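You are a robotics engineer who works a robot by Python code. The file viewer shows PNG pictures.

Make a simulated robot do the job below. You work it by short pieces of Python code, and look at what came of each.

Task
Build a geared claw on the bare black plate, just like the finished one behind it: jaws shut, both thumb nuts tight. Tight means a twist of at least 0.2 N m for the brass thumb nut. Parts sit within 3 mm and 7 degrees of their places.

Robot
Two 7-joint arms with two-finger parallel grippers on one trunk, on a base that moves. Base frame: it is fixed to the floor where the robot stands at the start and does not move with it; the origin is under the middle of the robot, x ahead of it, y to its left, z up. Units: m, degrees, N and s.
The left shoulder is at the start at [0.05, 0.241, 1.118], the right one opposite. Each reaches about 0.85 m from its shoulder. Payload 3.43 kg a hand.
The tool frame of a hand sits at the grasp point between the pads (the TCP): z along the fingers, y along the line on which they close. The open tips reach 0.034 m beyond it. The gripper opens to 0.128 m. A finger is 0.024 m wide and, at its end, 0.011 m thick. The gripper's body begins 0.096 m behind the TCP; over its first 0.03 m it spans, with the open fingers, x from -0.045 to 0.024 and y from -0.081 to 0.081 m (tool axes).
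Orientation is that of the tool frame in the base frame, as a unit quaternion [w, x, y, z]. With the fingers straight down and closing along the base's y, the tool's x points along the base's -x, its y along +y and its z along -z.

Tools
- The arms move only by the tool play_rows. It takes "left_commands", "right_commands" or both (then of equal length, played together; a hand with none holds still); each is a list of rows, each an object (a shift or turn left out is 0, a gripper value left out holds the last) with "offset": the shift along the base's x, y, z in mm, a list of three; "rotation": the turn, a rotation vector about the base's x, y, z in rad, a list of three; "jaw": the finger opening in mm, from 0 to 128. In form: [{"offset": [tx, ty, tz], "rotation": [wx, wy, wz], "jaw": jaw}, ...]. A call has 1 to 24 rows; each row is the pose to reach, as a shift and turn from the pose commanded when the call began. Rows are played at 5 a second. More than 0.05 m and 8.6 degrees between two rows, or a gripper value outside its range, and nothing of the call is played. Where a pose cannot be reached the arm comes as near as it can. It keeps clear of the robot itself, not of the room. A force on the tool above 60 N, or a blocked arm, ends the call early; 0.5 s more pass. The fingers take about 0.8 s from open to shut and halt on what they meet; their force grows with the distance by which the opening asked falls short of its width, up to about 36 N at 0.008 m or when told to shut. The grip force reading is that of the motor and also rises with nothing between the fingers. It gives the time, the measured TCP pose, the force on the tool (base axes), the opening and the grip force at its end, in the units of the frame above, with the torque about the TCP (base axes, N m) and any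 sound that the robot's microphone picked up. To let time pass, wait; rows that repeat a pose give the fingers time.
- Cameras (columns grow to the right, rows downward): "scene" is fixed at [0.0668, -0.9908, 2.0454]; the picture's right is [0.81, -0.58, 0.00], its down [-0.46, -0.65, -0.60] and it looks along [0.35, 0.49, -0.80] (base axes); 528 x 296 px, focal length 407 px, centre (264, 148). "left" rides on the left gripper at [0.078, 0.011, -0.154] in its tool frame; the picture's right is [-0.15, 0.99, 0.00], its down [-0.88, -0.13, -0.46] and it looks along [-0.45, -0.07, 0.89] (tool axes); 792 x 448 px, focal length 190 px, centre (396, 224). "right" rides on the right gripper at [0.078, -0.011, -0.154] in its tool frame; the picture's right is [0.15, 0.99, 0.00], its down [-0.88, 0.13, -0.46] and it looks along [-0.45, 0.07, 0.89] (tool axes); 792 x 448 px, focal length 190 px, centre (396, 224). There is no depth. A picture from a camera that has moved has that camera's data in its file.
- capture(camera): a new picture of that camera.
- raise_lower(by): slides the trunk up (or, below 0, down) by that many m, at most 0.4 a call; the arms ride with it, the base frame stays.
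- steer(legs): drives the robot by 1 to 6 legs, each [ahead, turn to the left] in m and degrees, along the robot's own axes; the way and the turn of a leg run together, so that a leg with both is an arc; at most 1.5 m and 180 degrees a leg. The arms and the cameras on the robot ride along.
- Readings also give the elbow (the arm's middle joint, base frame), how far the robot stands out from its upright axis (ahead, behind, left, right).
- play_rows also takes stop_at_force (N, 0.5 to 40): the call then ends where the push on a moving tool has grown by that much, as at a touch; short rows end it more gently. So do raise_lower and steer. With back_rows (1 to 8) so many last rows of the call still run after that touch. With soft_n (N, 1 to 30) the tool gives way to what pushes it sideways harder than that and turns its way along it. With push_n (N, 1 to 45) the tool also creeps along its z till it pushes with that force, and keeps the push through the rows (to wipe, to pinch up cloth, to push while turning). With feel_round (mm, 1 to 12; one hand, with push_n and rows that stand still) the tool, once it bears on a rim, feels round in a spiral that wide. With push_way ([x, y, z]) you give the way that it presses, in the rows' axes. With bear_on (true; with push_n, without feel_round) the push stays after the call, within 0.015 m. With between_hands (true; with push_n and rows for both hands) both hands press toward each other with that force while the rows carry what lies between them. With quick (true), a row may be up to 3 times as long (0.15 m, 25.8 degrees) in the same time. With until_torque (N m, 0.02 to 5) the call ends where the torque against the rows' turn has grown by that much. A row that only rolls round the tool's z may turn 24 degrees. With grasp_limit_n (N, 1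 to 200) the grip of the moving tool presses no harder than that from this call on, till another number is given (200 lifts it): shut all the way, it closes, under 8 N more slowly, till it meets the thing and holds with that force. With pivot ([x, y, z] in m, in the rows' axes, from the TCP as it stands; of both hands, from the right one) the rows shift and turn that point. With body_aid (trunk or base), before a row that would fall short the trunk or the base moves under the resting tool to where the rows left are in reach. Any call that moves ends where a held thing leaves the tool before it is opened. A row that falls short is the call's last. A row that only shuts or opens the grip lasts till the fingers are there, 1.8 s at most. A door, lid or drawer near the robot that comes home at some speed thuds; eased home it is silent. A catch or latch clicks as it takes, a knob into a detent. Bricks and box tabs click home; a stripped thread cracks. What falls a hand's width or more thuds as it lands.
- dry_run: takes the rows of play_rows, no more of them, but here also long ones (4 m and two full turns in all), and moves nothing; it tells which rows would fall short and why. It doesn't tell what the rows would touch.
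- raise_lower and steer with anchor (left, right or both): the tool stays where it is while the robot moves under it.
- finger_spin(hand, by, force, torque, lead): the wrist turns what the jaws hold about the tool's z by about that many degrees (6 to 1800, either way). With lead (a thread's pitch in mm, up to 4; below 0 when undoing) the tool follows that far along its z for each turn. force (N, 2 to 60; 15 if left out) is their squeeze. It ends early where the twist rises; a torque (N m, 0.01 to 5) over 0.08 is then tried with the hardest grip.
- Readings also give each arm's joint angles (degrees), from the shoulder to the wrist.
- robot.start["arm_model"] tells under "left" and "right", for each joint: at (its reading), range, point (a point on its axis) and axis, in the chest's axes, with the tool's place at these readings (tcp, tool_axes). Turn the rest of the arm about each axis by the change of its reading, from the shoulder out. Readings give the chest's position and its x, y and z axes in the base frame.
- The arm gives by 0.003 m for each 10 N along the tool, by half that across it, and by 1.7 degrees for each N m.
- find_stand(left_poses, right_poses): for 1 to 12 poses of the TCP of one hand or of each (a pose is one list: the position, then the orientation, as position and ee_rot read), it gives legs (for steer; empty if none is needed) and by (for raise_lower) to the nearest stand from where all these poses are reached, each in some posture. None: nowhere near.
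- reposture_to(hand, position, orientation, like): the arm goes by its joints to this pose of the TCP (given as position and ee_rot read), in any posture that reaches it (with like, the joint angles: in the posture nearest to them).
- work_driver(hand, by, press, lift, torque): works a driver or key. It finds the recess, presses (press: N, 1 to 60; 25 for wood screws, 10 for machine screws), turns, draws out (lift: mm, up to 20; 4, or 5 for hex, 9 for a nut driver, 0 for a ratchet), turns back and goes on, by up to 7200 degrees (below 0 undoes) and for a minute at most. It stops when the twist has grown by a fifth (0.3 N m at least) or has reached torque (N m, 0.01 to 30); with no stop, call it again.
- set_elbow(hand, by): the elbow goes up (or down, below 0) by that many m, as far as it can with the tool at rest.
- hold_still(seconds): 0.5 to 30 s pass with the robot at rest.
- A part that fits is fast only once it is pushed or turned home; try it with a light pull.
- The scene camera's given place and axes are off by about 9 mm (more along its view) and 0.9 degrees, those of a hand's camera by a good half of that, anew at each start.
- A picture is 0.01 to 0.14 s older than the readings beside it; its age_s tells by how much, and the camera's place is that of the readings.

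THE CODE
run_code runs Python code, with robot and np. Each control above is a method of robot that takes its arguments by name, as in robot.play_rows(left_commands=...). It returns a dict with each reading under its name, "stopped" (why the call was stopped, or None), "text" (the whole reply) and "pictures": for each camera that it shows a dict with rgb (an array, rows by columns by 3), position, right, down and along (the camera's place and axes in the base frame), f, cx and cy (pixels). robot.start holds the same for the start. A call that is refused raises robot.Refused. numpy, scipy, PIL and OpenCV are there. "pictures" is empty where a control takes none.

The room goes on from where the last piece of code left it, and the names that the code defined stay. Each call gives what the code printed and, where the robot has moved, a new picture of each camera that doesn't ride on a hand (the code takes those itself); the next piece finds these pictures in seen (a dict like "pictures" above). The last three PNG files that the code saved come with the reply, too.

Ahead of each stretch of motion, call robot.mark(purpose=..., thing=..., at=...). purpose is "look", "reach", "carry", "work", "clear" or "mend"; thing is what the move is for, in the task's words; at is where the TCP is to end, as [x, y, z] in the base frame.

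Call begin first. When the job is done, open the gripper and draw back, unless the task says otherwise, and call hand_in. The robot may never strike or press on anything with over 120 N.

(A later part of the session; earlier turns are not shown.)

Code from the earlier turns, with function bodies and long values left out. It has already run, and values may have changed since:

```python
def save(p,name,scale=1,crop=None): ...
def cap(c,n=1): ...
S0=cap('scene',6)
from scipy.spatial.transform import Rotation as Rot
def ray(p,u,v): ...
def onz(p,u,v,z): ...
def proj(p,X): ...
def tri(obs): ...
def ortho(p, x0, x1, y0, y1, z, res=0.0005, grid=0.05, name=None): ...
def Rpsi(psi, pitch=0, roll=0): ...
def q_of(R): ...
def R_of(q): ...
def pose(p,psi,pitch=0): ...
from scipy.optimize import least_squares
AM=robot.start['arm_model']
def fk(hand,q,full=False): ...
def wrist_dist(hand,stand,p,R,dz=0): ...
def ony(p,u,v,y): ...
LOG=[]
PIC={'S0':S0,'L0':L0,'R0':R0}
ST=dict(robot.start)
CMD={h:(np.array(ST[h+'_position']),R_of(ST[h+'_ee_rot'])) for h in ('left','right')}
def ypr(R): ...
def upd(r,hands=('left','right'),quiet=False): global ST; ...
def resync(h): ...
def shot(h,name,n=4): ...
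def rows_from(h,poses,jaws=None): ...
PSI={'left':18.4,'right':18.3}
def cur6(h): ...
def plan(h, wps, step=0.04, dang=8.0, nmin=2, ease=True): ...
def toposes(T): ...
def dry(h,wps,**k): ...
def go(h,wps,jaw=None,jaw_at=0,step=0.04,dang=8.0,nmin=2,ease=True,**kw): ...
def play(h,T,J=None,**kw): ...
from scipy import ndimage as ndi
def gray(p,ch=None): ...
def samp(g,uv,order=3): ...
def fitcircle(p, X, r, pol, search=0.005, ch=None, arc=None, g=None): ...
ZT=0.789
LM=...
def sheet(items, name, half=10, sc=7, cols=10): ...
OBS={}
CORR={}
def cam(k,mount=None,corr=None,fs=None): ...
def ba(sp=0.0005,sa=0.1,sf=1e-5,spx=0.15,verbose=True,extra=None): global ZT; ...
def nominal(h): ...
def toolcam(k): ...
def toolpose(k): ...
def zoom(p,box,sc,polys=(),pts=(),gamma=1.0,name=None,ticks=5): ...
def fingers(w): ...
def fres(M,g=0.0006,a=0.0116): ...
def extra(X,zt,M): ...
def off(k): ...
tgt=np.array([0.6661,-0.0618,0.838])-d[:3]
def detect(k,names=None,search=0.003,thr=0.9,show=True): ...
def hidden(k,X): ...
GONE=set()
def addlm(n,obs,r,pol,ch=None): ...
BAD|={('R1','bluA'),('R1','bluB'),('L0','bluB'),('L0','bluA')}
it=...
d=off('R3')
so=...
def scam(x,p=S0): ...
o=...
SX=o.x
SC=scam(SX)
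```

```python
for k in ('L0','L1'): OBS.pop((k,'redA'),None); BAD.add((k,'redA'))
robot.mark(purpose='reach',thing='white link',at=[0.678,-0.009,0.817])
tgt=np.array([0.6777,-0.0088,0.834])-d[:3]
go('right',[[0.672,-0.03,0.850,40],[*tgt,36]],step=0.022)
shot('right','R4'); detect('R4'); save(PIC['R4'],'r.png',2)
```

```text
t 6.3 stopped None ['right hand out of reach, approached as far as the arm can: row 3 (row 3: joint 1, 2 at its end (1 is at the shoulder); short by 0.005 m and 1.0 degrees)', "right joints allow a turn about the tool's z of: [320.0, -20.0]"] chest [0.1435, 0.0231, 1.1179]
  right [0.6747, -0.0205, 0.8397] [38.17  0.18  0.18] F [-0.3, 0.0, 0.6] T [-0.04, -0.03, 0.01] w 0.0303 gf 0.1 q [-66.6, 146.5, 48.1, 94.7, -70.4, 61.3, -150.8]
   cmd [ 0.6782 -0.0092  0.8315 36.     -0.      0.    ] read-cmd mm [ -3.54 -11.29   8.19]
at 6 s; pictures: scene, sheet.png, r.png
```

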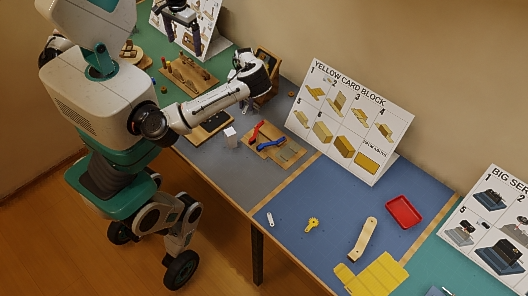

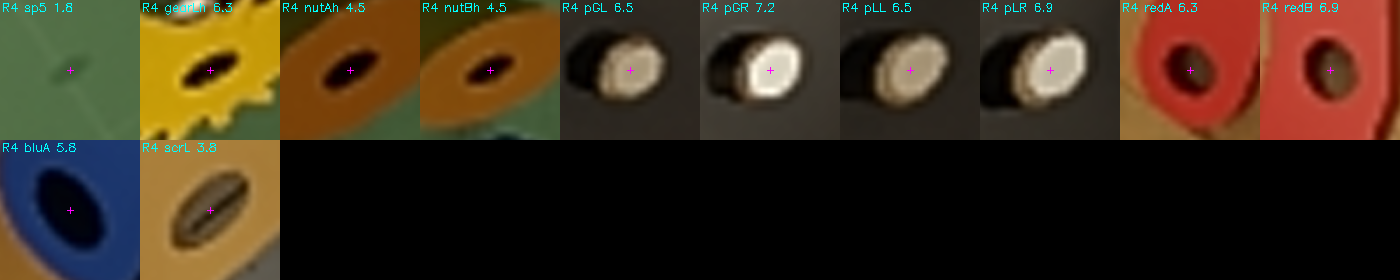

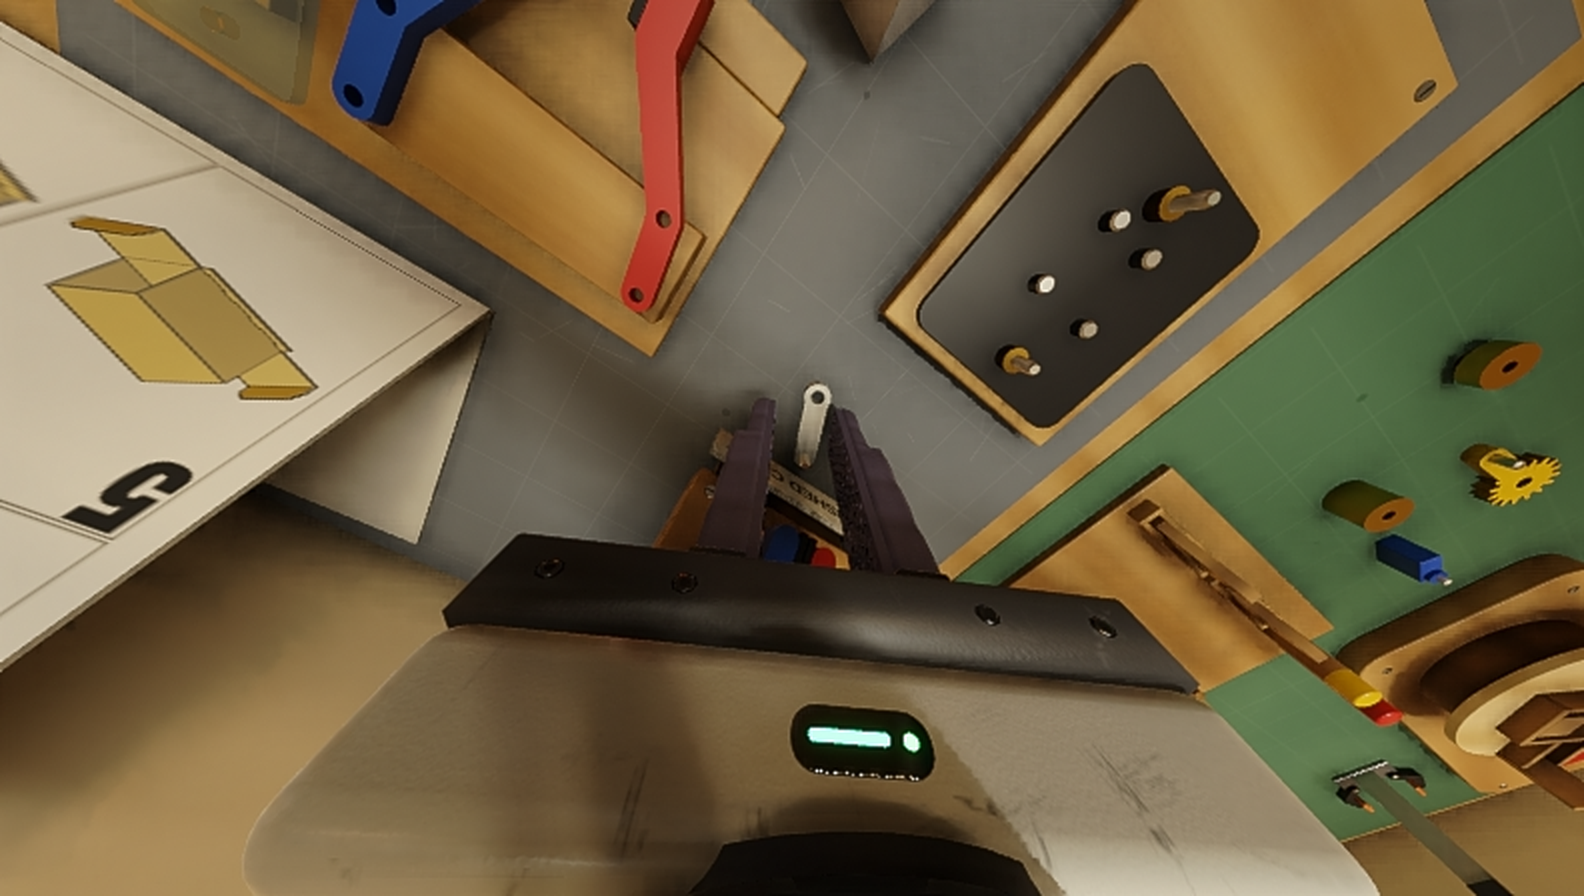

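```python
resync('right'); PSI['right']=38.2; PIC['R4']['cmd']=CMD['right']
def chest():
    return np.array(ST['chest position']),np.array(ST['chest axes']).T
def ik(h,p,R,q0,dz=0,ch=None,wm=0.002):
    cp,cR=ch or chest(); cp=cp+[0,0,dz]; pl=cR.T@(np.array(p)-cp); Rl=cR.T@R; rg=np.array(AM[h]['range'],float)
    def f(q):
        t,Rt=fk(h,q); m=np.minimum(q-rg[:,0],rg[:,1]-q)
        return np.r_[t-pl,0.3*Rot.from_matrix(Rt@Rl.T).as_rotvec(),wm*np.exp(-m/10),1e-6*(q-q0)]
    o=least_squares(f,np.clip(q0,rg[:,0]+.5,rg[:,1]-.5),bounds=(rg[:,0],rg[:,1]),max_nfev=80)
    return o.x.round(0),round(np.linalg.norm(o.fun[:6])*1000,1),round(np.minimum(o.x-rg[:,0],rg[:,1]-o.x).min(),1)
qa=np.array(ST['right_joint angles'])
for nm,p,psi,j7 in [('link2',[0.678,-0.009,0.815],36,-150),('pinLR',[0.511,-0.02,0.835],-100,10),('pinGR',[0.543,-0.03,0.835],-100,10),('pinLL',[0.50,0.042,0.835],-60,-20),('red',[0.51,0.065,0.845],16,-100)]:
    for dz in (0,-0.04,-0.08):
        print(nm,dz,'A',ik('right',p,Rpsi(psi),np.r_[qa[:6],j7],dz),'B',ik('right',p,Rpsi(psi),np.r_[100,30,-110,qa[3:6],j7],dz))
print(robot.dry_run(right_commands=[{'offset':[3,12,-25]}])['text'])
```

```text
link2 0 A (array([ -66.,  147.,   44.,   96.,  -71.,   56., -148.]), np.float64(19.4), np.float64(0.0)) B (array([  92.,   38., -105.,   92.,  -89.,   76., -145.]), np.float64(0.0), np.float64(27.1))
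link2 -0.04 A (array([ -66.,  147.,   51.,   94.,  -70.,   64., -149.]), np.float64(4.2), np.float64(0.0)) B (array([  98.,   39., -105.,   93.,  -85.,   79., -145.]), np.float64(0.0), np.float64(26.9))
link2 -0.08 A (array([ -63.,  147.,   54.,   93.,  -67.,   70., -149.]), np.float64(0.1), np.float64(0.4)) B (array([ 103.,   39., -106.,   93.,  -80.,   82., -146.]), np.float64(0.0), np.float64(26.2))
pinLR 0 A (array([-62., 145.,  49., 128., -85.,  58.,  22.]), np.float64(0.1), np.float64(2.3)) B (array([  97.,   44., -108.,  128.,  -94.,   77.,   22.]), np.float64(0.0), np.float64(15.5))
pinLR -0.04 A (array([-58., 142.,  54., 129., -79.,  63.,  19.]), np.float64(0.0), np.float64(5.1)) B (array([ 106.,   44., -108.,  129.,  -86.,   77.,   21.]), np.float64(0.0), np.float64(14.8))
pinLR -0.08 A (array([-55., 140.,  59., 129., -73.,  69.,  16.]), np.float64(0.0), np.float64(7.4)) B (array([ 114.,   44., -109.,  129.,  -78.,   78.,   19.]), np.float64(0.0), np.float64(15.1))
pinGR 0 A (array([-61., 143.,  46., 124., -83.,  57.,  14.]), np.float64(0.1), np.float64(4.1)) B (array([  97.,   47., -108.,  124.,  -93.,   77.,   15.]), np.float64(0.0), np.float64(20.2))
pinGR -0.04 A (array([-57., 140.,  51., 125., -77.,  63.,  11.]), np.float64(0.0), np.float64(6.9)) B (array([ 105.,   47., -109.,  125.,  -86.,   78.,   14.]), np.float64(0.0), np.float64(19.5))
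pinGR -0.08 A (array([-54., 138.,  55., 124., -72.,  69.,   9.]), np.float64(0.0), np.float64(9.0)) B (array([ 113.,   47., -109.,  124.,  -78.,   80.,   12.]), np.float64(0.0), np.float64(19.8))
pinLL 0 A (array([-66., 147.,  57., 126., -85.,  60., -16.]), np.float64(30.8), np.float64(0.0)) B (array([  98.,   31., -107.,  122.,  -91.,   75.,  -12.]), np.float64(0.0), np.float64(22.3))
pinLL -0.04 A (array([-66., 147.,  64., 125., -80.,  67., -16.]), np.float64(17.8), np.float64(0.0)) B (array([ 105.,   31., -107.,  122.,  -84.,   75.,  -13.]), np.float64(0.0), np.float64(21.6))
pinLL -0.08 A (array([-66., 147.,  72., 123., -75.,  75., -16.]), np.float64(8.5), np.float64(0.0)) B (array([ 113.,   31., -107.,  122.,  -76.,   76.,  -15.]), np.float64(0.0), np.float64(22.0))
red 0 A (array([-66., 147.,  59., 124., -82.,  61., -94.]), np.float64(43.0), np.float64(0.0)) B (array([  99.,   27., -107.,  117.,  -88.,   75.,  -89.]), np.float64(0.0), np.float64(27.3))
red -0.04 A (array([-66., 147.,  66., 122., -78.,  68., -94.]), np.float64(31.3), np.float64(0.0)) B (array([ 107.,   27., -107.,  117.,  -81.,   75.,  -91.]), np.float64(0.0), np.float64(26.9))
red -0.08 A (array([-66., 147.,  74., 120., -74.,  75., -95.]), np.float64(23.3), np.float64(0.0)) B (array([ 114.,   27., -107.,  117.,  -73.,   76.,  -93.]), np.float64(0.0), np.float64(27.5))
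right hand would fall short: row 1 (row 1: joint 1, 2 at its end (1 is at the shoulder); short by 0.026 m and 0.0 degrees; another posture of the arm reaches the last pose; with body_aid the robot looks for a place from which the rows are in reach)
at 6 s; pictures: scene
```

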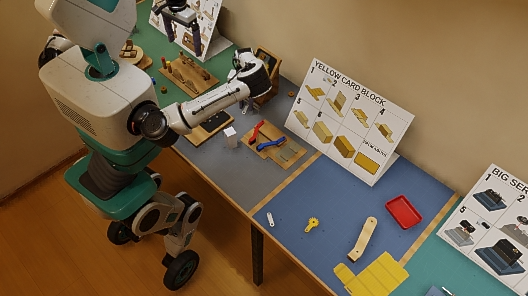

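```python
LM['link2n']=(np.array([0.6615,-0.0205,ZT+.008]),.0042,-1)
detect('R4',['link2n'],show=False); 
BAD|={('L2','redA'),('L2','sp3'),('L2','sp4'),('L2','sp6'),('L2','sp7'),('L2','sp8'),('L2','linkRh'),('L2','gearRh')}
detect('L2',show=False)
ba(0.0006,0.08,verbose=1,extra=extra); print(LM['link2n']); d=off('R4')
robot.mark(purpose='reach',thing='white link',at=[0.678,-0.009,0.817])
upd(robot.raise_lower(by=-0.09,anchor='right')); resync('left'); resync('right')
shot('right','R5'); detect('R5'); ba(0.0006,0.08,verbose=1,extra=extra); d=off('R5')
im=ortho(cam('R5'),0.64,0.72,-0.05,0.03,LM['link2n'][0][2],res=0.0001,grid=0.01,name='a.png')
print(robot.dry_run(right_commands=[{'offset':[3,12,-28]}])['text'])
```

```text
cost 100.7 n 214 ZT 0.7811 +- 0.0007 F {'left': np.float64(0.9999999723111839), 'right': np.float64(0.999999992512484)}
left [ 7.66 -4.84  2.47] [-0.02  -0.145 -0.121] +- [0.37 0.48 0.61] [0.108 0.075 0.085]
right [-5.65 -1.05 -0.9 ] [0.585 0.058 0.1  ] +- [0.32 0.32 0.62] [0.072 0.072 0.079]
L0 [ 0.27 -0.33 -0.18] [-0.006 -0.02   0.035] n 15 rms 0.07 []
R0 [-0.32  0.19 -0.03] [-0.013 -0.025 -0.01 ] n 17 rms 0.11 []
L1 [-0.12 -0.06  0.34] [-0.027 -0.008 -0.014] n 16 rms 0.05 []
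R1 [-0.39 -0.41 -0.07] [0.006 0.107 0.036] n 22 rms 0.08 []
R2 [ 0.23 -0.01 -0.98] [-0.013  0.004 -0.07 ] n 17 rms 0.06 []
R3 [ 0.17  0.71 -0.15] [0.057 0.019 0.01 ] n 14 rms 0.07 []
L2 [-0.07  0.04  0.13] [-0.027 -0.01  -0.023] n 16 rms 0.07 []
R4 [ 0.23 -0.15  0.94] [-0.04  -0.046  0.017] n 13 rms 0.07 []
(array([ 0.66165826, -0.02090328,  0.7893037 ]), 0.0042, -1)
R4 vision tcp [ 0.6746 -0.0211  0.8417] [38.27  0.39  0.18] vis-cmd mm [-0.07 -0.56  2.  ] deg [0.09 0.2  0.  ] vis-read [-0.07 -0.56  2.  ]
t 8.2 stopped None [] chest [0.1436, 0.0231, 1.0269]
  left [0.5477, 0.1994, 0.9713] [18.42  0.11 -0.02] F [0.5, -0.2, -0.6] T [0.0, 0.01, -0.01] w 0.128 gf 0.0 q [120.7, 16.6, -97.8, 86.0, 119.1, -93.5, 68.3]
  right [0.675, -0.0206, 0.8398] [38.17  0.11  0.32] F [-0.9, 0.6, 0.8] T [-0.03, 0.0, 0.02] w 0.0303 gf 0.1 q [-57.2, 145.0, 51.9, 94.6, -63.6, 71.7, -153.5]
cost 107.8 n 240 ZT 0.781 +- 0.0007 F {'left': np.float64(0.9999999679938038), 'right': np.float64(1.0000000049877429)}
left [ 7.68 -4.82  2.47] [-0.008 -0.146 -0.124] +- [0.37 0.47 0.61] [0.105 0.074 0.084]
right [-5.7  -0.96 -0.96] [0.607 0.067 0.1  ] +- [0.31 0.31 0.61] [0.069 0.069 0.078]
L0 [ 0.23 -0.31 -0.17] [-0.007 -0.017  0.035] n 15 rms 0.07 []
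R0 [-0.33  0.19 -0.02] [-0.018 -0.026 -0.01 ] n 17 rms 0.12 []
L1 [-0.16 -0.02  0.31] [-0.024 -0.005 -0.012] n 16 rms 0.05 []
R1 [-0.38 -0.39 -0.15] [0.008 0.107 0.035] n 22 rms 0.08 []
R2 [ 0.2  -0.01 -1.15] [-0.002  0.004 -0.071] n 17 rms 0.07 []
R3 [ 0.11  0.68 -0.35] [0.075 0.017 0.009] n 14 rms 0.08 []
L2 [-0.1   0.08  0.1 ] [-0.024 -0.007 -0.022] n 16 rms 0.07 []
R4 [ 0.15 -0.16  0.75] [-0.024 -0.051  0.016] n 13 rms 0.06 []
R5 [ 0.27 -0.06  0.67] [-0.048  0.009  0.001] n 13 rms 0.05 []
R5 vision tcp [ 0.6749 -0.0212  0.8414] [38.21  0.39  0.22] vis-cmd mm [-0.13 -0.55  1.64] deg [ 0.04  0.28 -0.11] vis-read [-0.13 -0.55  1.64]
every row is in reach
at 8 s; pictures: scene, sheet.png, a.png
```

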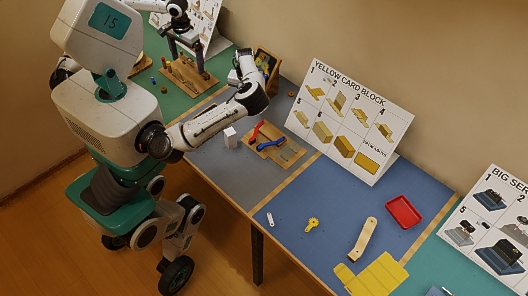

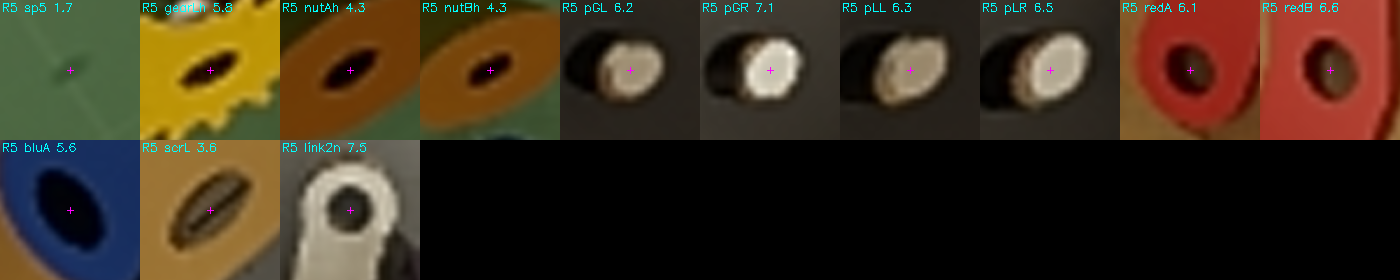

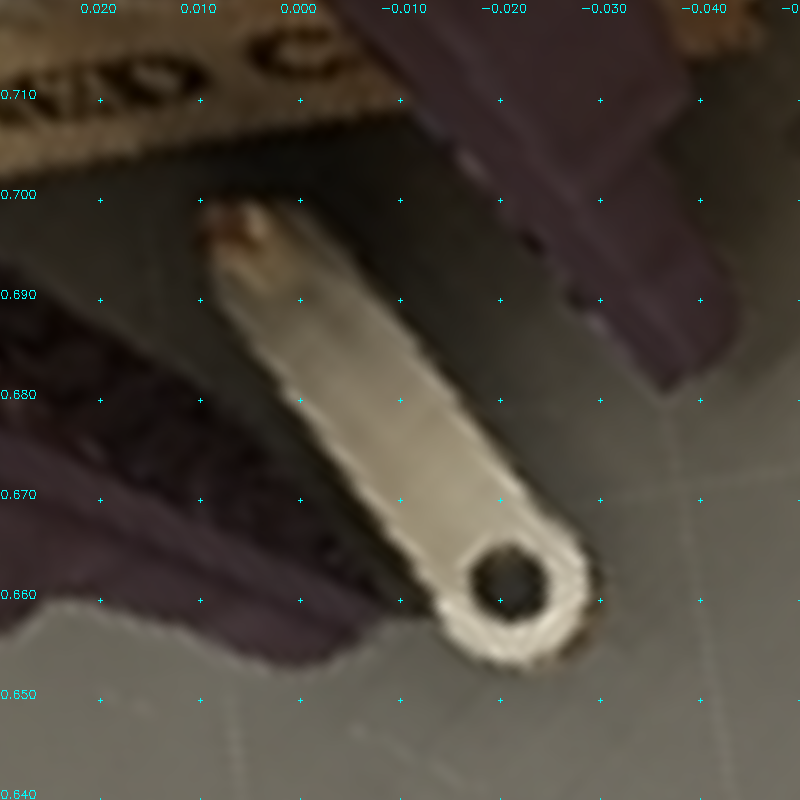

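```python
def play(h,T,J=None,**kw):
    T=np.array([list(w)+[0]*(6-len(w)) for w in T],float)
    if J is None: J=[None]*len(T)
    for i in range(0,len(T),24):
        ps=toposes(T[i:i+24]); rows=rows_from(h,ps,J[i:i+24])
        dr=robot.dry_run(**{h+'_commands':rows})['text']
        if 'every row is in reach' not in dr and not kw.get('body_aid'): raise RuntimeError(dr)
        r=robot.play_rows(**{h+'_commands':rows},**kw)
        upd(r,(h,))
        if r['stopped'] or 'out of reach' in r['text'] or np.linalg.norm(np.array(ST[h+'_position'])-ps[-1][0])>0.004 or 'push_n' in kw or 'soft_n' in kw:
            resync(h); j=np.argmin([np.linalg.norm(p-CMD[h][0])+0.1*np.linalg.norm(R-CMD[h][1]) for p,R in ps]); PSI[h]=T[i+j,3]; print('   RESYNC'); return r
        CMD[h]=ps[-1]; PSI[h]=T[i:i+24][-1,3]
    print('   cmd',cur6(h).round(4),'read-cmd mm',((np.array(ST[h+'_position'])-CMD[h][0])*1000).round(2))
    return r
tgt=np.array([0.6779,-0.0091,0.8164,36,0,0])-d
go('right',[tgt+[0,0,.022,0,0,0],tgt],step=0.006,stop_at_force=4)
shot('right','R6'); detect('R6'); ba(0.0006,0.08,verbose=1,extra=extra); d=off('R6')
im=zoom(toolcam('R6'),(360,170,450,250),10,fingers(.030),gamma=.7,name='a.png')
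```

```text
t 10.5 stopped stopped in row 7 (right hand): the force on the tool changed by as much as was asked; the commanded pose now lies on the row's line, as far along as the tool got ["right joints allow a turn about the tool's z of: [320.0, -20.0]", "stopped in row 7 (right hand): the force on the tool changed by as much as was asked; the commanded pose now lies on the row's line, as far along as the tool got"] chest [0.1431, 0.0233, 1.0289]
  right [0.6773, -0.0085, 0.8165] [35.75 -0.29 -0.15] F [-0.4, 0.1, 0.3] T [0.02, 0.02, -0.03] w 0.0303 gf 0.1 q [-62.4, 146.6, 54.4, 92.6, -66.9, 71.3, -149.3]
   RESYNC
cost 120.2 n 260 ZT 0.781 +- 0.0007 F {'left': np.float64(0.9999999672205319), 'right': np.float64(1.000000013283341)}
left [ 7.68 -4.74  2.49] [ 0.017 -0.143 -0.135] +- [0.37 0.46 0.61] [0.102 0.073 0.083]
right [-5.73 -0.94 -1.01] [0.61  0.072 0.097] +- [0.3  0.31 0.61] [0.068 0.066 0.076]
L0 [ 0.21 -0.29 -0.15] [-0.011 -0.017  0.036] n 15 rms 0.07 []
R0 [-0.35  0.18 -0.03] [-0.023 -0.021 -0.005] n 17 rms 0.12 []
L1 [-0.16  0.01  0.29] [-0.021 -0.002 -0.011] n 16 rms 0.05 []
R1 [-0.39 -0.36 -0.18] [0.006 0.112 0.04 ] n 22 rms 0.09 []
R2 [ 0.19  0.03 -1.2 ] [-0.004  0.008 -0.066] n 17 rms 0.07 []
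R3 [ 0.11  0.73 -0.46] [0.069 0.034 0.014] n 14 rms 0.08 []
L2 [-0.11  0.11  0.08] [-0.02  -0.003 -0.021] n 16 rms 0.08 []
R4 [ 0.18 -0.06  0.61] [-0.032 -0.028  0.024] n 13 rms 0.06 []
R5 [0.29 0.03 0.53] [-0.056  0.032  0.009] n 13 rms 0.06 []
R6 [ 0.03 -0.38  0.49] [ 0.022 -0.078 -0.038] n 10 rms 0.09 []
R6 vision tcp [ 0.6779 -0.009   0.8176] [35.85 -0.2  -0.27] vis-cmd mm [ 0.56 -0.47  1.06] deg [ 0.1   0.08 -0.13] vis-read [ 0.56 -0.47  1.06]
at 11 s; pictures: scene, sheet.png, a.png
```

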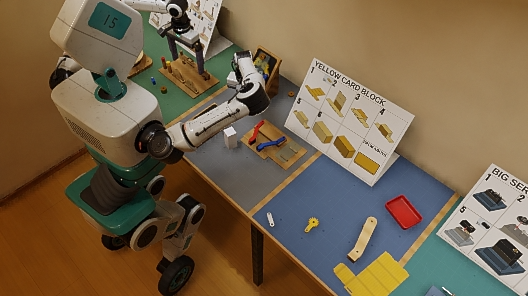

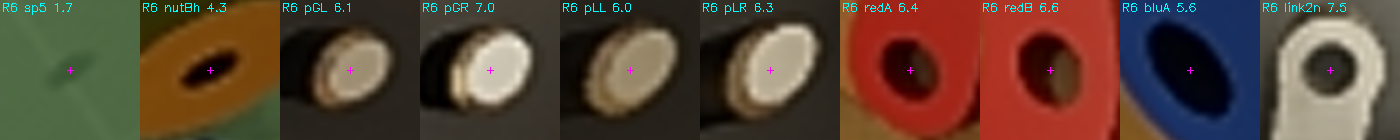

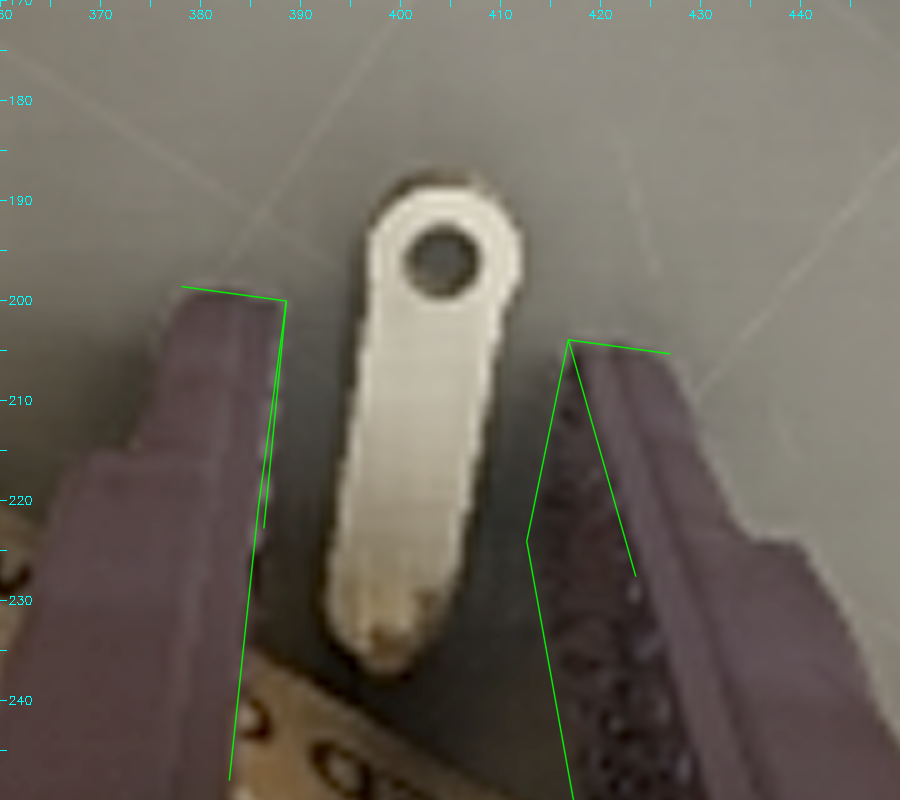

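```python
def jaw(h,w,**kw):
    r=robot.play_rows(**{h+'_commands':[{'jaw':float(w)}]},**kw); upd(r,(h,)); return r
jaw('right',0)
GONE.add('link2n')
shot('right','R7'); detect('R7',show=False); shot('left','L3'); save(PIC['L3'],'l.png',3,(0,0,450,330))
im=zoom(toolcam('R7'),(360,170,450,250),10,fingers(ST['right_gripper_width']),gamma=.7,name='a.png')
def locate(k,sp=0.0007,sa=0.08,spx=0.12):
    ns=[n for (kk,n) in OBS if kk==k]; X=np.array([LM[n][0] for n in ns]); U=np.array([OBS[(k,n)] for n in ns])
    def f(c):
        e=(proj(cam(k,corr=c),X)-U).ravel()/spx; e=np.sign(e)*np.sqrt(4*np.log1p(e*e/4))
        return np.r_[e,c[:3]/sp,c[3:]/np.radians(sa)]
    o=least_squares(f,np.zeros(6),x_scale=1e-3); CORR[k]=o.x; e=proj(cam(k),X)-U
    print(k,'corr',(o.x[:3]*1000).round(2),np.degrees(o.x[3:]).round(3),'n',len(ns),'med',np.median(np.abs(e)).round(2),[(n,a.round(1).tolist()) for n,a in zip(ns,e) if np.abs(a).max()>.4])
    for n,a in zip(ns,e):
        if np.abs(a).max()>.6: OBS.pop((k,n)); BAD.add((k,n))
    return off(k)
d=locate('R7')
uv,s,C=fitcircle(cam('R7'),LM['link2n'][0],.0042,-1,0.003); p,R=toolpose('R7'); print(uv,C,(R.T@(C-p)*1000).round(2))
```

```text
t 11.3 stopped None ["right joints allow a turn about the tool's z of: [320.0, -20.0]"] chest [0.1432, 0.0233, 1.029]
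  right [0.676, -0.0086, 0.8168] [35.75 -0.32 -0.26] F [0.2, -0.1, 0.2] T [0.0, -0.01, -0.03] w 0.0117 gf 36.1 q [-62.3, 146.7, 54.4, 92.8, -66.9, 71.3, -149.1]
R7 corr [-0.44 -1.1   0.75] [-0.009  0.015  0.041] n 9 med 0.06 []
R7 vision tcp [ 0.677  -0.0084  0.8177] [35.86 -0.16 -0.29] vis-cmd mm [-0.31  0.14  1.17] deg [ 0.11  0.12 -0.14] vis-read [0.99 0.24 0.87]
[404.20301207 196.79221369] [ 0.66113129 -0.01998518  0.78899333] [19.58  0.02 28.73]
at 11 s; pictures: scene, l.png, a.png
```

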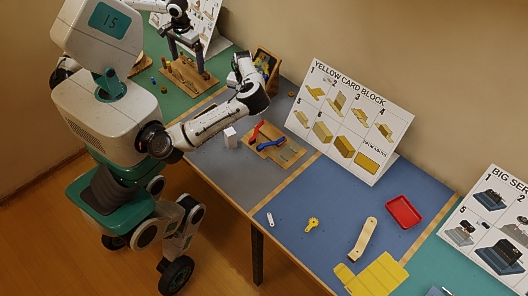

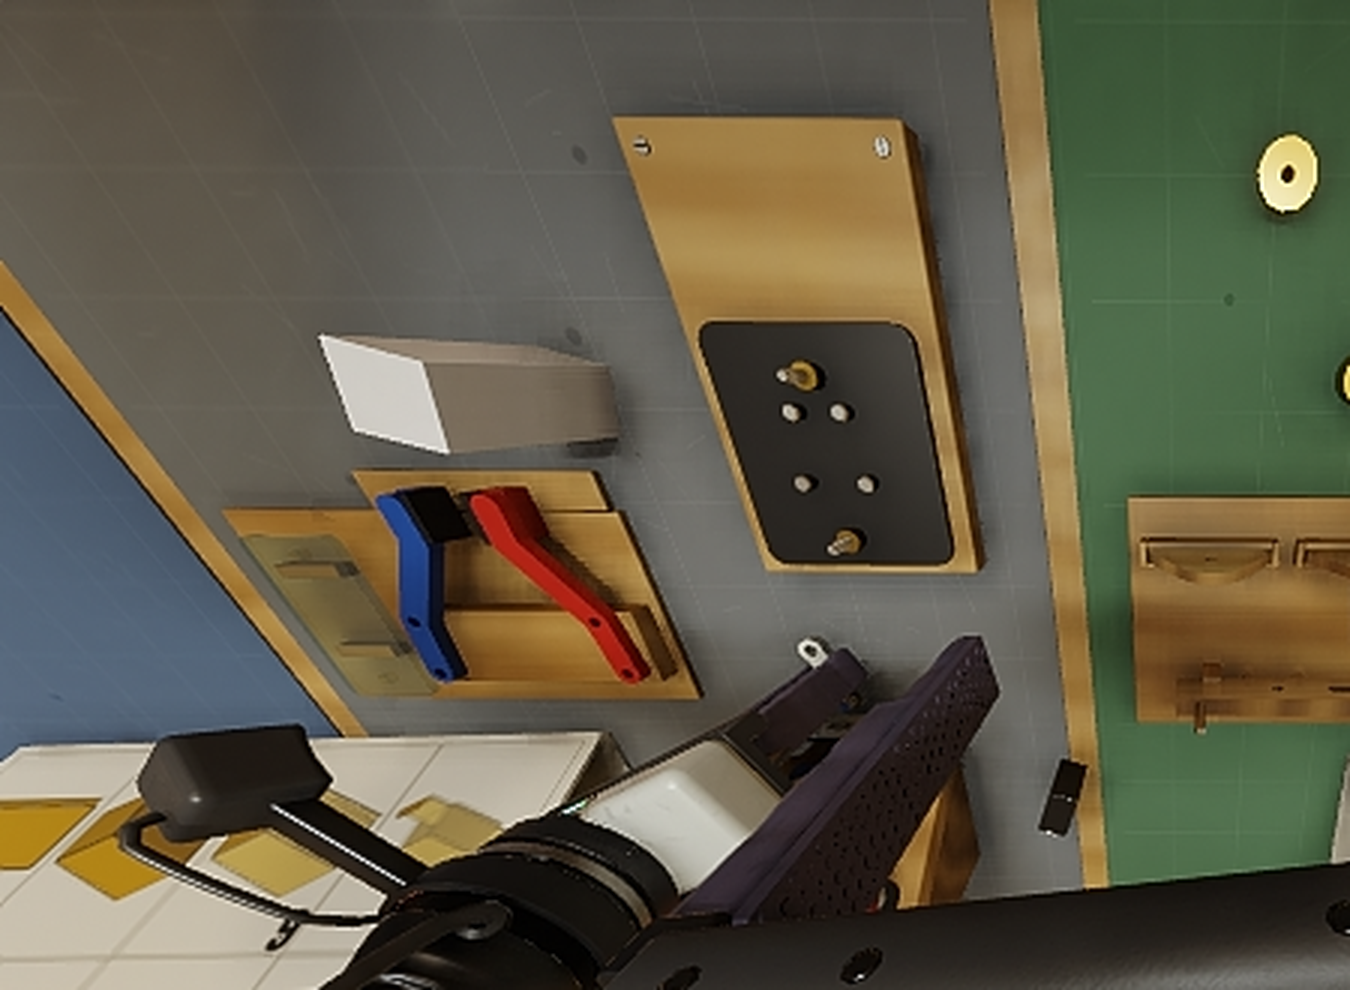

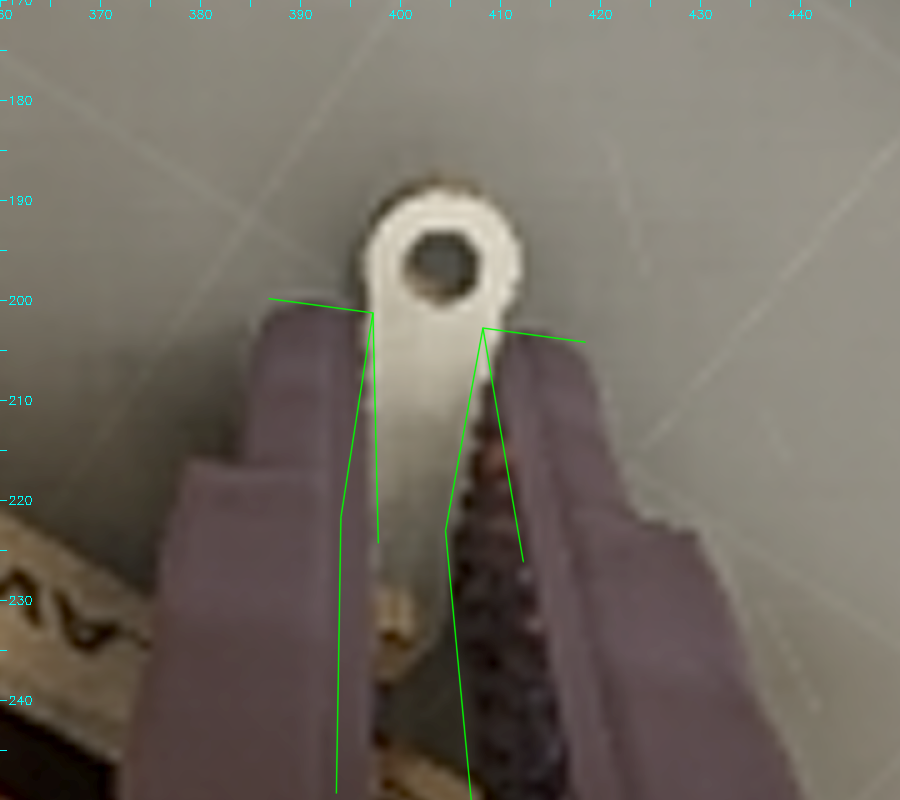

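```python
BAD|={('L3','sp3'),('L3','sp4')}
detect('L3',show=False)
robot.mark(purpose='carry',thing='white link',at=[0.511,-0.019,0.84])
go('right',[[0.668,-0.018,0.87,35],[0.635,-0.04,0.93,10],[0.62,-0.045,0.945,-58]])
shot('right','R8',6); detect('R8'); save(PIC['R8'],'r.png',2); d=locate('R8')
uv=proj(cam('R8'),[0.76,0.03,0.92]); print(uv)
im=zoom(cam('R8'),(uv[0]-75,uv[1]-65,uv[0]+95,uv[1]+65),8,gamma=.8,name='a.png',ticks=10)
```

```text
t 14.6 stopped None ["right joints allow a turn about the tool's z of: [230.0, -120.0]"] chest [0.1437, 0.0243, 1.027]
  right [0.6188, -0.046, 0.9442] [-58.     0.04   0.16] F [0.5, 0.7, -0.5] T [-0.01, -0.01, -0.01] w 0.0116 gf 35.8 q [-38.8, 140.9, 51.0, 103.1, -53.8, 81.4, -56.2]
   cmd [  0.62   -0.045   0.945 -58.     -0.      0.   ] read-cmd mm [-1.2 -1.  -0.8]
R8 corr [0.68 1.04 1.17] [-0.026 -0.008 -0.008] n 9 med 0.04 []
R8 vision tcp [ 0.62   -0.045   0.9458] [-57.82   0.18   0.06] vis-cmd mm [-0.02 -0.04  0.83] deg [0.18 0.18 0.06] vis-read [1.18 0.96 1.63]
[539.34730753 242.8978276 ]
at 15 s; pictures: scene, sheet.png, r.png, a.png
```

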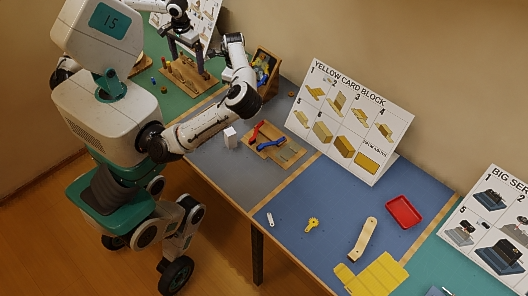

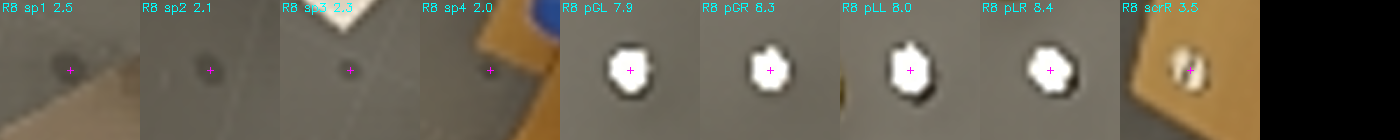

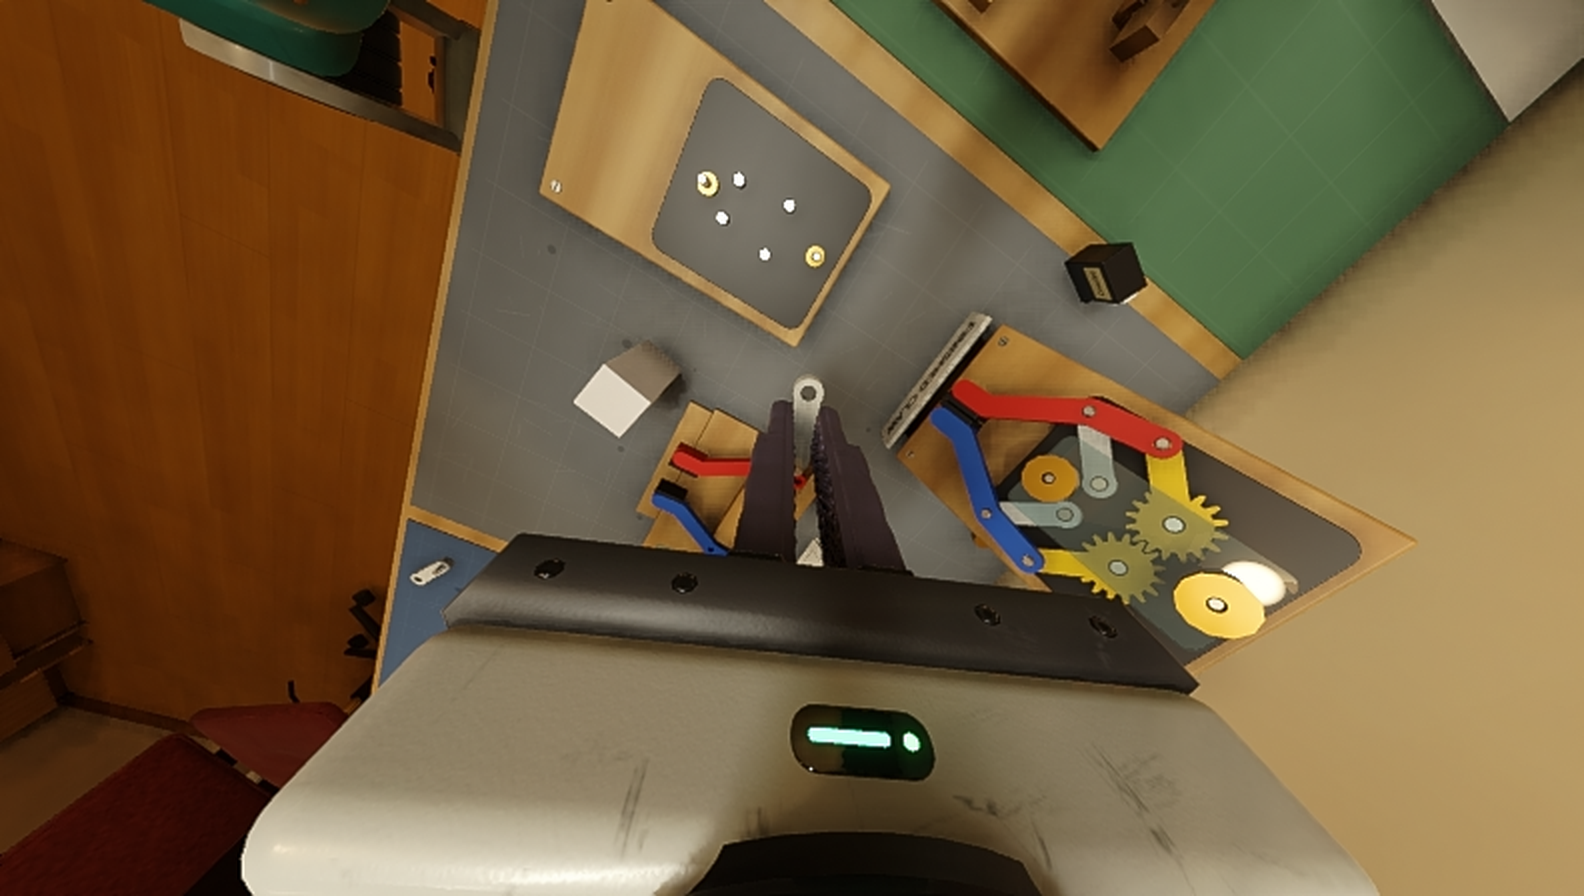

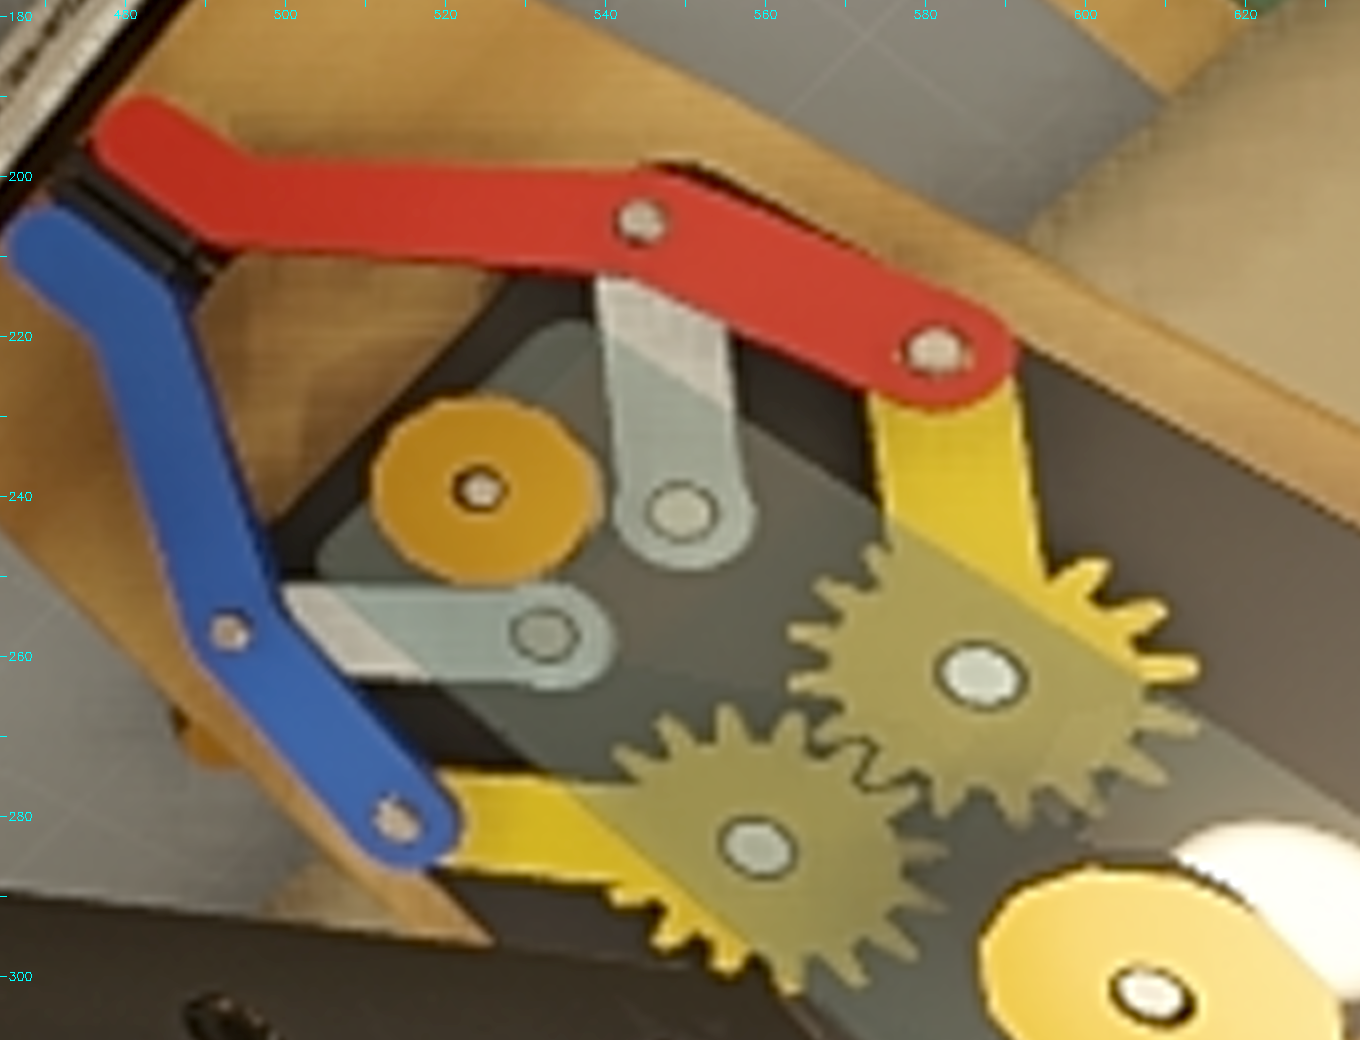

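```python
addlm('stN',[('R8',703/2,179/2),('R4',1214/2,198/2),('L3',781/3,375/3),('R3',1224/2,364/2)],.0022,1)
addlm('stF',[('R8',816/2,257/2),('R4',1034/2,369/2),('L3',833/3,549/3),('R3',1053/2,477/2)],.0022,1)
addlm('soN',[('R8',707/2,183/2),('R4',1176/2,203/2),('L3',804/3,375/3),('R3',1194/2,357/2)],.006,1,(1,0,-1))
addlm('soF',[('R8',815/2,256/2),('R4',1016/2,361/2),('L3',848/3,543/3),('R3',1037/2,464/2)],.006,1,(1,0,-1))
it=[]
for k in ['R2','R3','R4','R6','R8','L3']: it+=detect(k,['stN','stF','soN','soF'],search=0.002,show=False)
sheet(it,'sheet.png',half=14,sc=6,cols=8)
ba(0.0006,0.06,verbose=2,extra=extra)
gm=(LM['pGL'][0]+LM['pGR'][0])/2; sm=(LM['scrL'][0]+LM['scrR'][0])/2
print('heading',np.degrees(np.arctan2(*(gm-sm)[1::-1])),np.degrees(np.arctan2(*(LM['scrL'][0]-LM['scrR'][0])[1::-1]))-90)
HD=np.degrees(np.arctan2(*(gm-sm)[1::-1])); RP=Rot.from_euler('z',HD,degrees=True).as_matrix()
PL={n:RP.T@(LM[n][0]-gm) for n in ['pGL','pGR','pLL','pLR','stN','stF','soN','soF','scrL','scrR']}
for n in PL: print(n,(PL[n]*1000).round(2))
u0,v0=539.347-75,242.898-65
mo={'pGL':(980,676),'pGR':(758,848),'pLL':(682,512),'pLR':(545,634),'stN':(481,489),'stF':(1151,994)}
mo={n:np.array([u0+a/8,v0+b/8]) for n,(a,b) in mo.items()}; mo['scrL']=np.array([1003.5/2,341.5/2]); mo['scrR']=np.array([910/2,454.5/2])
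c8=cam('R8')
def mR(x): return Rot.from_euler('ZYX',x[3:],degrees=True).as_matrix()
o=least_squares(lambda x:np.concatenate([proj(c8,x[:3]+mR(x)@PL[n])-mo[n] for n in mo]),[0.78,0.03,0.95,9.7,-55,0]); print(o.x,o.fun.round(1))
Rm=mR(o.x); mc={**c8,'position':Rm.T@(c8['position']-o.x[:3]),'right':Rm.T@c8['right'],'down':Rm.T@c8['down'],'along':Rm.T@c8['along']}
im=ortho(mc,-0.15,0.06,-0.065,0.065,-0.0003,res=0.00016,grid=0.02,name='a.png')
for nm,a,b in [('redA',936,351),('redB',642,220),('bluA',396,819),('bluB',231,633)]: print(nm,(onz(mc,u0+a/8,v0+b/8,0.0095)*1000).round(1))
def teeth(c,X,ch=(1,1,-2),rr=(0.015,0.016,0.017),mask=None,N=16):
    th=np.arange(0,360,1.); g=gray(c,ch)
    v=np.mean([samp(g,proj(c,X+r*np.c_[np.cos(np.radians(th)),np.sin(np.radians(th)),0*th]),1) for r in rr],0)
    v=v-ndi.uniform_filter1d(v,45,mode='wrap'); m=np.ones(360,bool) if mask is None else mask(th)
    out={n:(v*m*np.exp(1j*n*np.radians(th))).sum()/m.sum() for n in (14,15,16,17,18)}
    print({n:round(abs(a),1) for n,a in out.items()}); return np.degrees(np.angle(out[N]))/N
def away(a,w): return lambda th:np.abs((th-a+180)%360-180)>w
print('L',teeth(mc,PL['pGL'],mask=lambda th:away(135,45)(th)&away(270,30)(th)),'R',teeth(mc,PL['pGR'],mask=lambda th:away(225,45)(th)&away(90,30)(th)))
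```

```text
stN [0.4966 0.0096 0.8293] 0.97
stF [0.5753 0.0232 0.8285] 0.4
soN [0.4962 0.0101 0.8139] 0.36
soF [0.5754 0.0235 0.8143] 0.32
cost 239.3 n 364 ZT 0.7811 +- 0.0006 F {'left': np.float64(0.9999999486798433), 'right': np.float64(0.9999999895909013)}
left [ 7.62 -5.    2.34] [-0.041 -0.138 -0.117] +- [0.33 0.38 0.58] [0.076 0.058 0.071]
right [-5.54 -1.09 -1.53] [0.577 0.035 0.091] +- [0.26 0.27 0.55] [0.052 0.051 0.067]
L0 [ 0.09 -0.25 -0.12] [-0.017 -0.004  0.032] n 15 rms 0.07 []
R0 [-0.36  0.19 -0.25] [-0.008 -0.003 -0.017] n 17 rms 0.12 []
L1 [-0.29  0.01  0.43] [-0.032  0.003 -0.011] n 16 rms 0.06 []
R1 [-0.63 -0.32 -0.42] [0.013 0.093 0.034] n 22 rms 0.09 []
R2 [ 0.02  0.23 -1.21] [-0.013 -0.019 -0.066] n 21 rms 0.1 []
R3 [ 0.22  0.84 -0.62] [0.063 0.04  0.013] n 18 rms 0.09 []
L2 [-0.24  0.11  0.21] [-0.032  0.001 -0.021] n 16 rms 0.08 []
R4 [0.31 0.03 0.45] [-0.033 -0.02   0.022] n 17 rms 0.06 []
R5 [0.38 0.1  0.37] [-0.05   0.028  0.008] n 13 rms 0.08 []
R6 [ 0.2  -0.31  0.3 ] [ 0.024 -0.071 -0.038] n 14 rms 0.09 []
R7 [-0.32 -1.02  0.57] [-0.007  0.016  0.041] n 9 rms 0.07 []
L3 [ 0.11 -0.3  -0.34] [ 0.044 -0.003 -0.003] n 20 rms 0.11 []
R8 [0.52 0.7  0.63] [-0.004 -0.015 -0.   ] n 13 rms 0.38 [('soN', [-1.7, -0.6])]
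sp1 [ 0.5015 -0.124   0.7811] [0.4 0.3 0.6]
sp2 [ 0.4243 -0.0992  0.7811] [0.4 0.4 0.6]
sp3 [ 0.5458 -0.2141  0.7811] [0.4 0.4 0.6]
sp4 [ 0.5999 -0.272   0.7811] [0.5 0.4 0.6]
sp5 [0.4273 0.2058 0.7811] [0.4 0.4 0.6]
sp6 [ 0.4938 -0.4972  0.7811] [0.7 0.7 0.6]
sp7 [ 0.5088 -0.5923  0.7811] [0.9 0.9 0.6]
sp8 [ 0.5852 -0.6135  0.7811] [0.9 0.9 0.6]
link2h [ 0.6503 -0.078   0.7893] [0.4 0.3 0.7]
linkRh [ 0.4562 -0.497   0.7898] [0.7 1.  1.1]
gearRh [ 0.5755 -0.5721  0.7893] [1.  1.3 1.2]
gearLh [0.3692 0.3362 0.789 ] [0.5 0.6 0.7]
nutAh [0.3784 0.2213 0.795 ] [0.4 0.5 0.6]
nutBh [0.45   0.281  0.8031] [0.4 0.5 0.6]
pGL [0.5431 0.0345 0.8126] [0.3 0.3 0.6]
pGR [0.5486 0.0023 0.8128] [0.3 0.3 0.6]
pLL [0.5103 0.0245 0.8126] [0.3 0.3 0.6]
pLR [0.5143 0.0009 0.8126] [0.3 0.3 0.6]
redA [ 0.6851 -0.1207  0.8099] [0.4 0.3 0.7]
redB [ 0.6524 -0.1307  0.8096] [0.4 0.3 0.6]
bluA [ 0.7045 -0.2343  0.81  ] [0.5 0.5 0.7]
bluB [ 0.6705 -0.2361  0.8094] [0.5 0.5 0.7]
scrR [ 0.4185 -0.056   0.7992] [0.3 0.3 0.6]
scrL [0.401  0.0463 0.7992] [0.3 0.4 0.6]
link2n [ 0.6614 -0.021   0.7893] [0.3 0.3 0.8]
stN [0.4964 0.0099 0.8299] [0.3 0.3 0.6]
stF [0.5753 0.0234 0.8301] [0.3 0.3 0.6]
soN [0.4966 0.0097 0.8139] [0.3 0.3 0.6]
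soF [0.5751 0.0234 0.8135] [0.3 0.3 0.6]
heading 9.72112274432947 9.704232181148612
pGL [ 0.   16.32 -0.12]
pGR [ -0.   -16.32   0.12]
pLL [-34.    12.03  -0.05]
pLR [-33.97 -11.97  -0.04]
stN [-50.11  -0.04  17.19]
stF [29.89 -0.07 17.4 ]
soN [-49.98  -0.3    1.26]
soF [29.71 -0.02  0.77]
scrL [-138.05   51.91  -13.47]
scrR [-138.08  -51.91  -13.53]
[  0.7852543    0.02915098   0.95062072   9.74159421 -55.45064566  -0.25955403] [ 0.2 -0.   0.  -0.   0.1  0.   0.   0.1 -0.1  0.  -0.1 -0.1 -0.   0.  -0.1 -0. ]
redA [-27.8  44.1   9.5]
redB [-61.8  40.    9.5]
bluA [-28.1 -43.9   9.5]
bluB [-61.3 -40.2   9.5]
{14: np.float64(12.6), 15: np.float64(11.6), 16: np.float64(23.3), 17: np.float64(7.7), 18: np.float64(8.3)}
{14: np.float64(11.9), 15: np.float64(9.2), 16: np.float64(21.3), 17: np.float64(8.1), 18: np.float64(10.0)}
L 5.329305713207268 R 5.719642304089295
at 15 s; pictures: sheet.png, a.png
```

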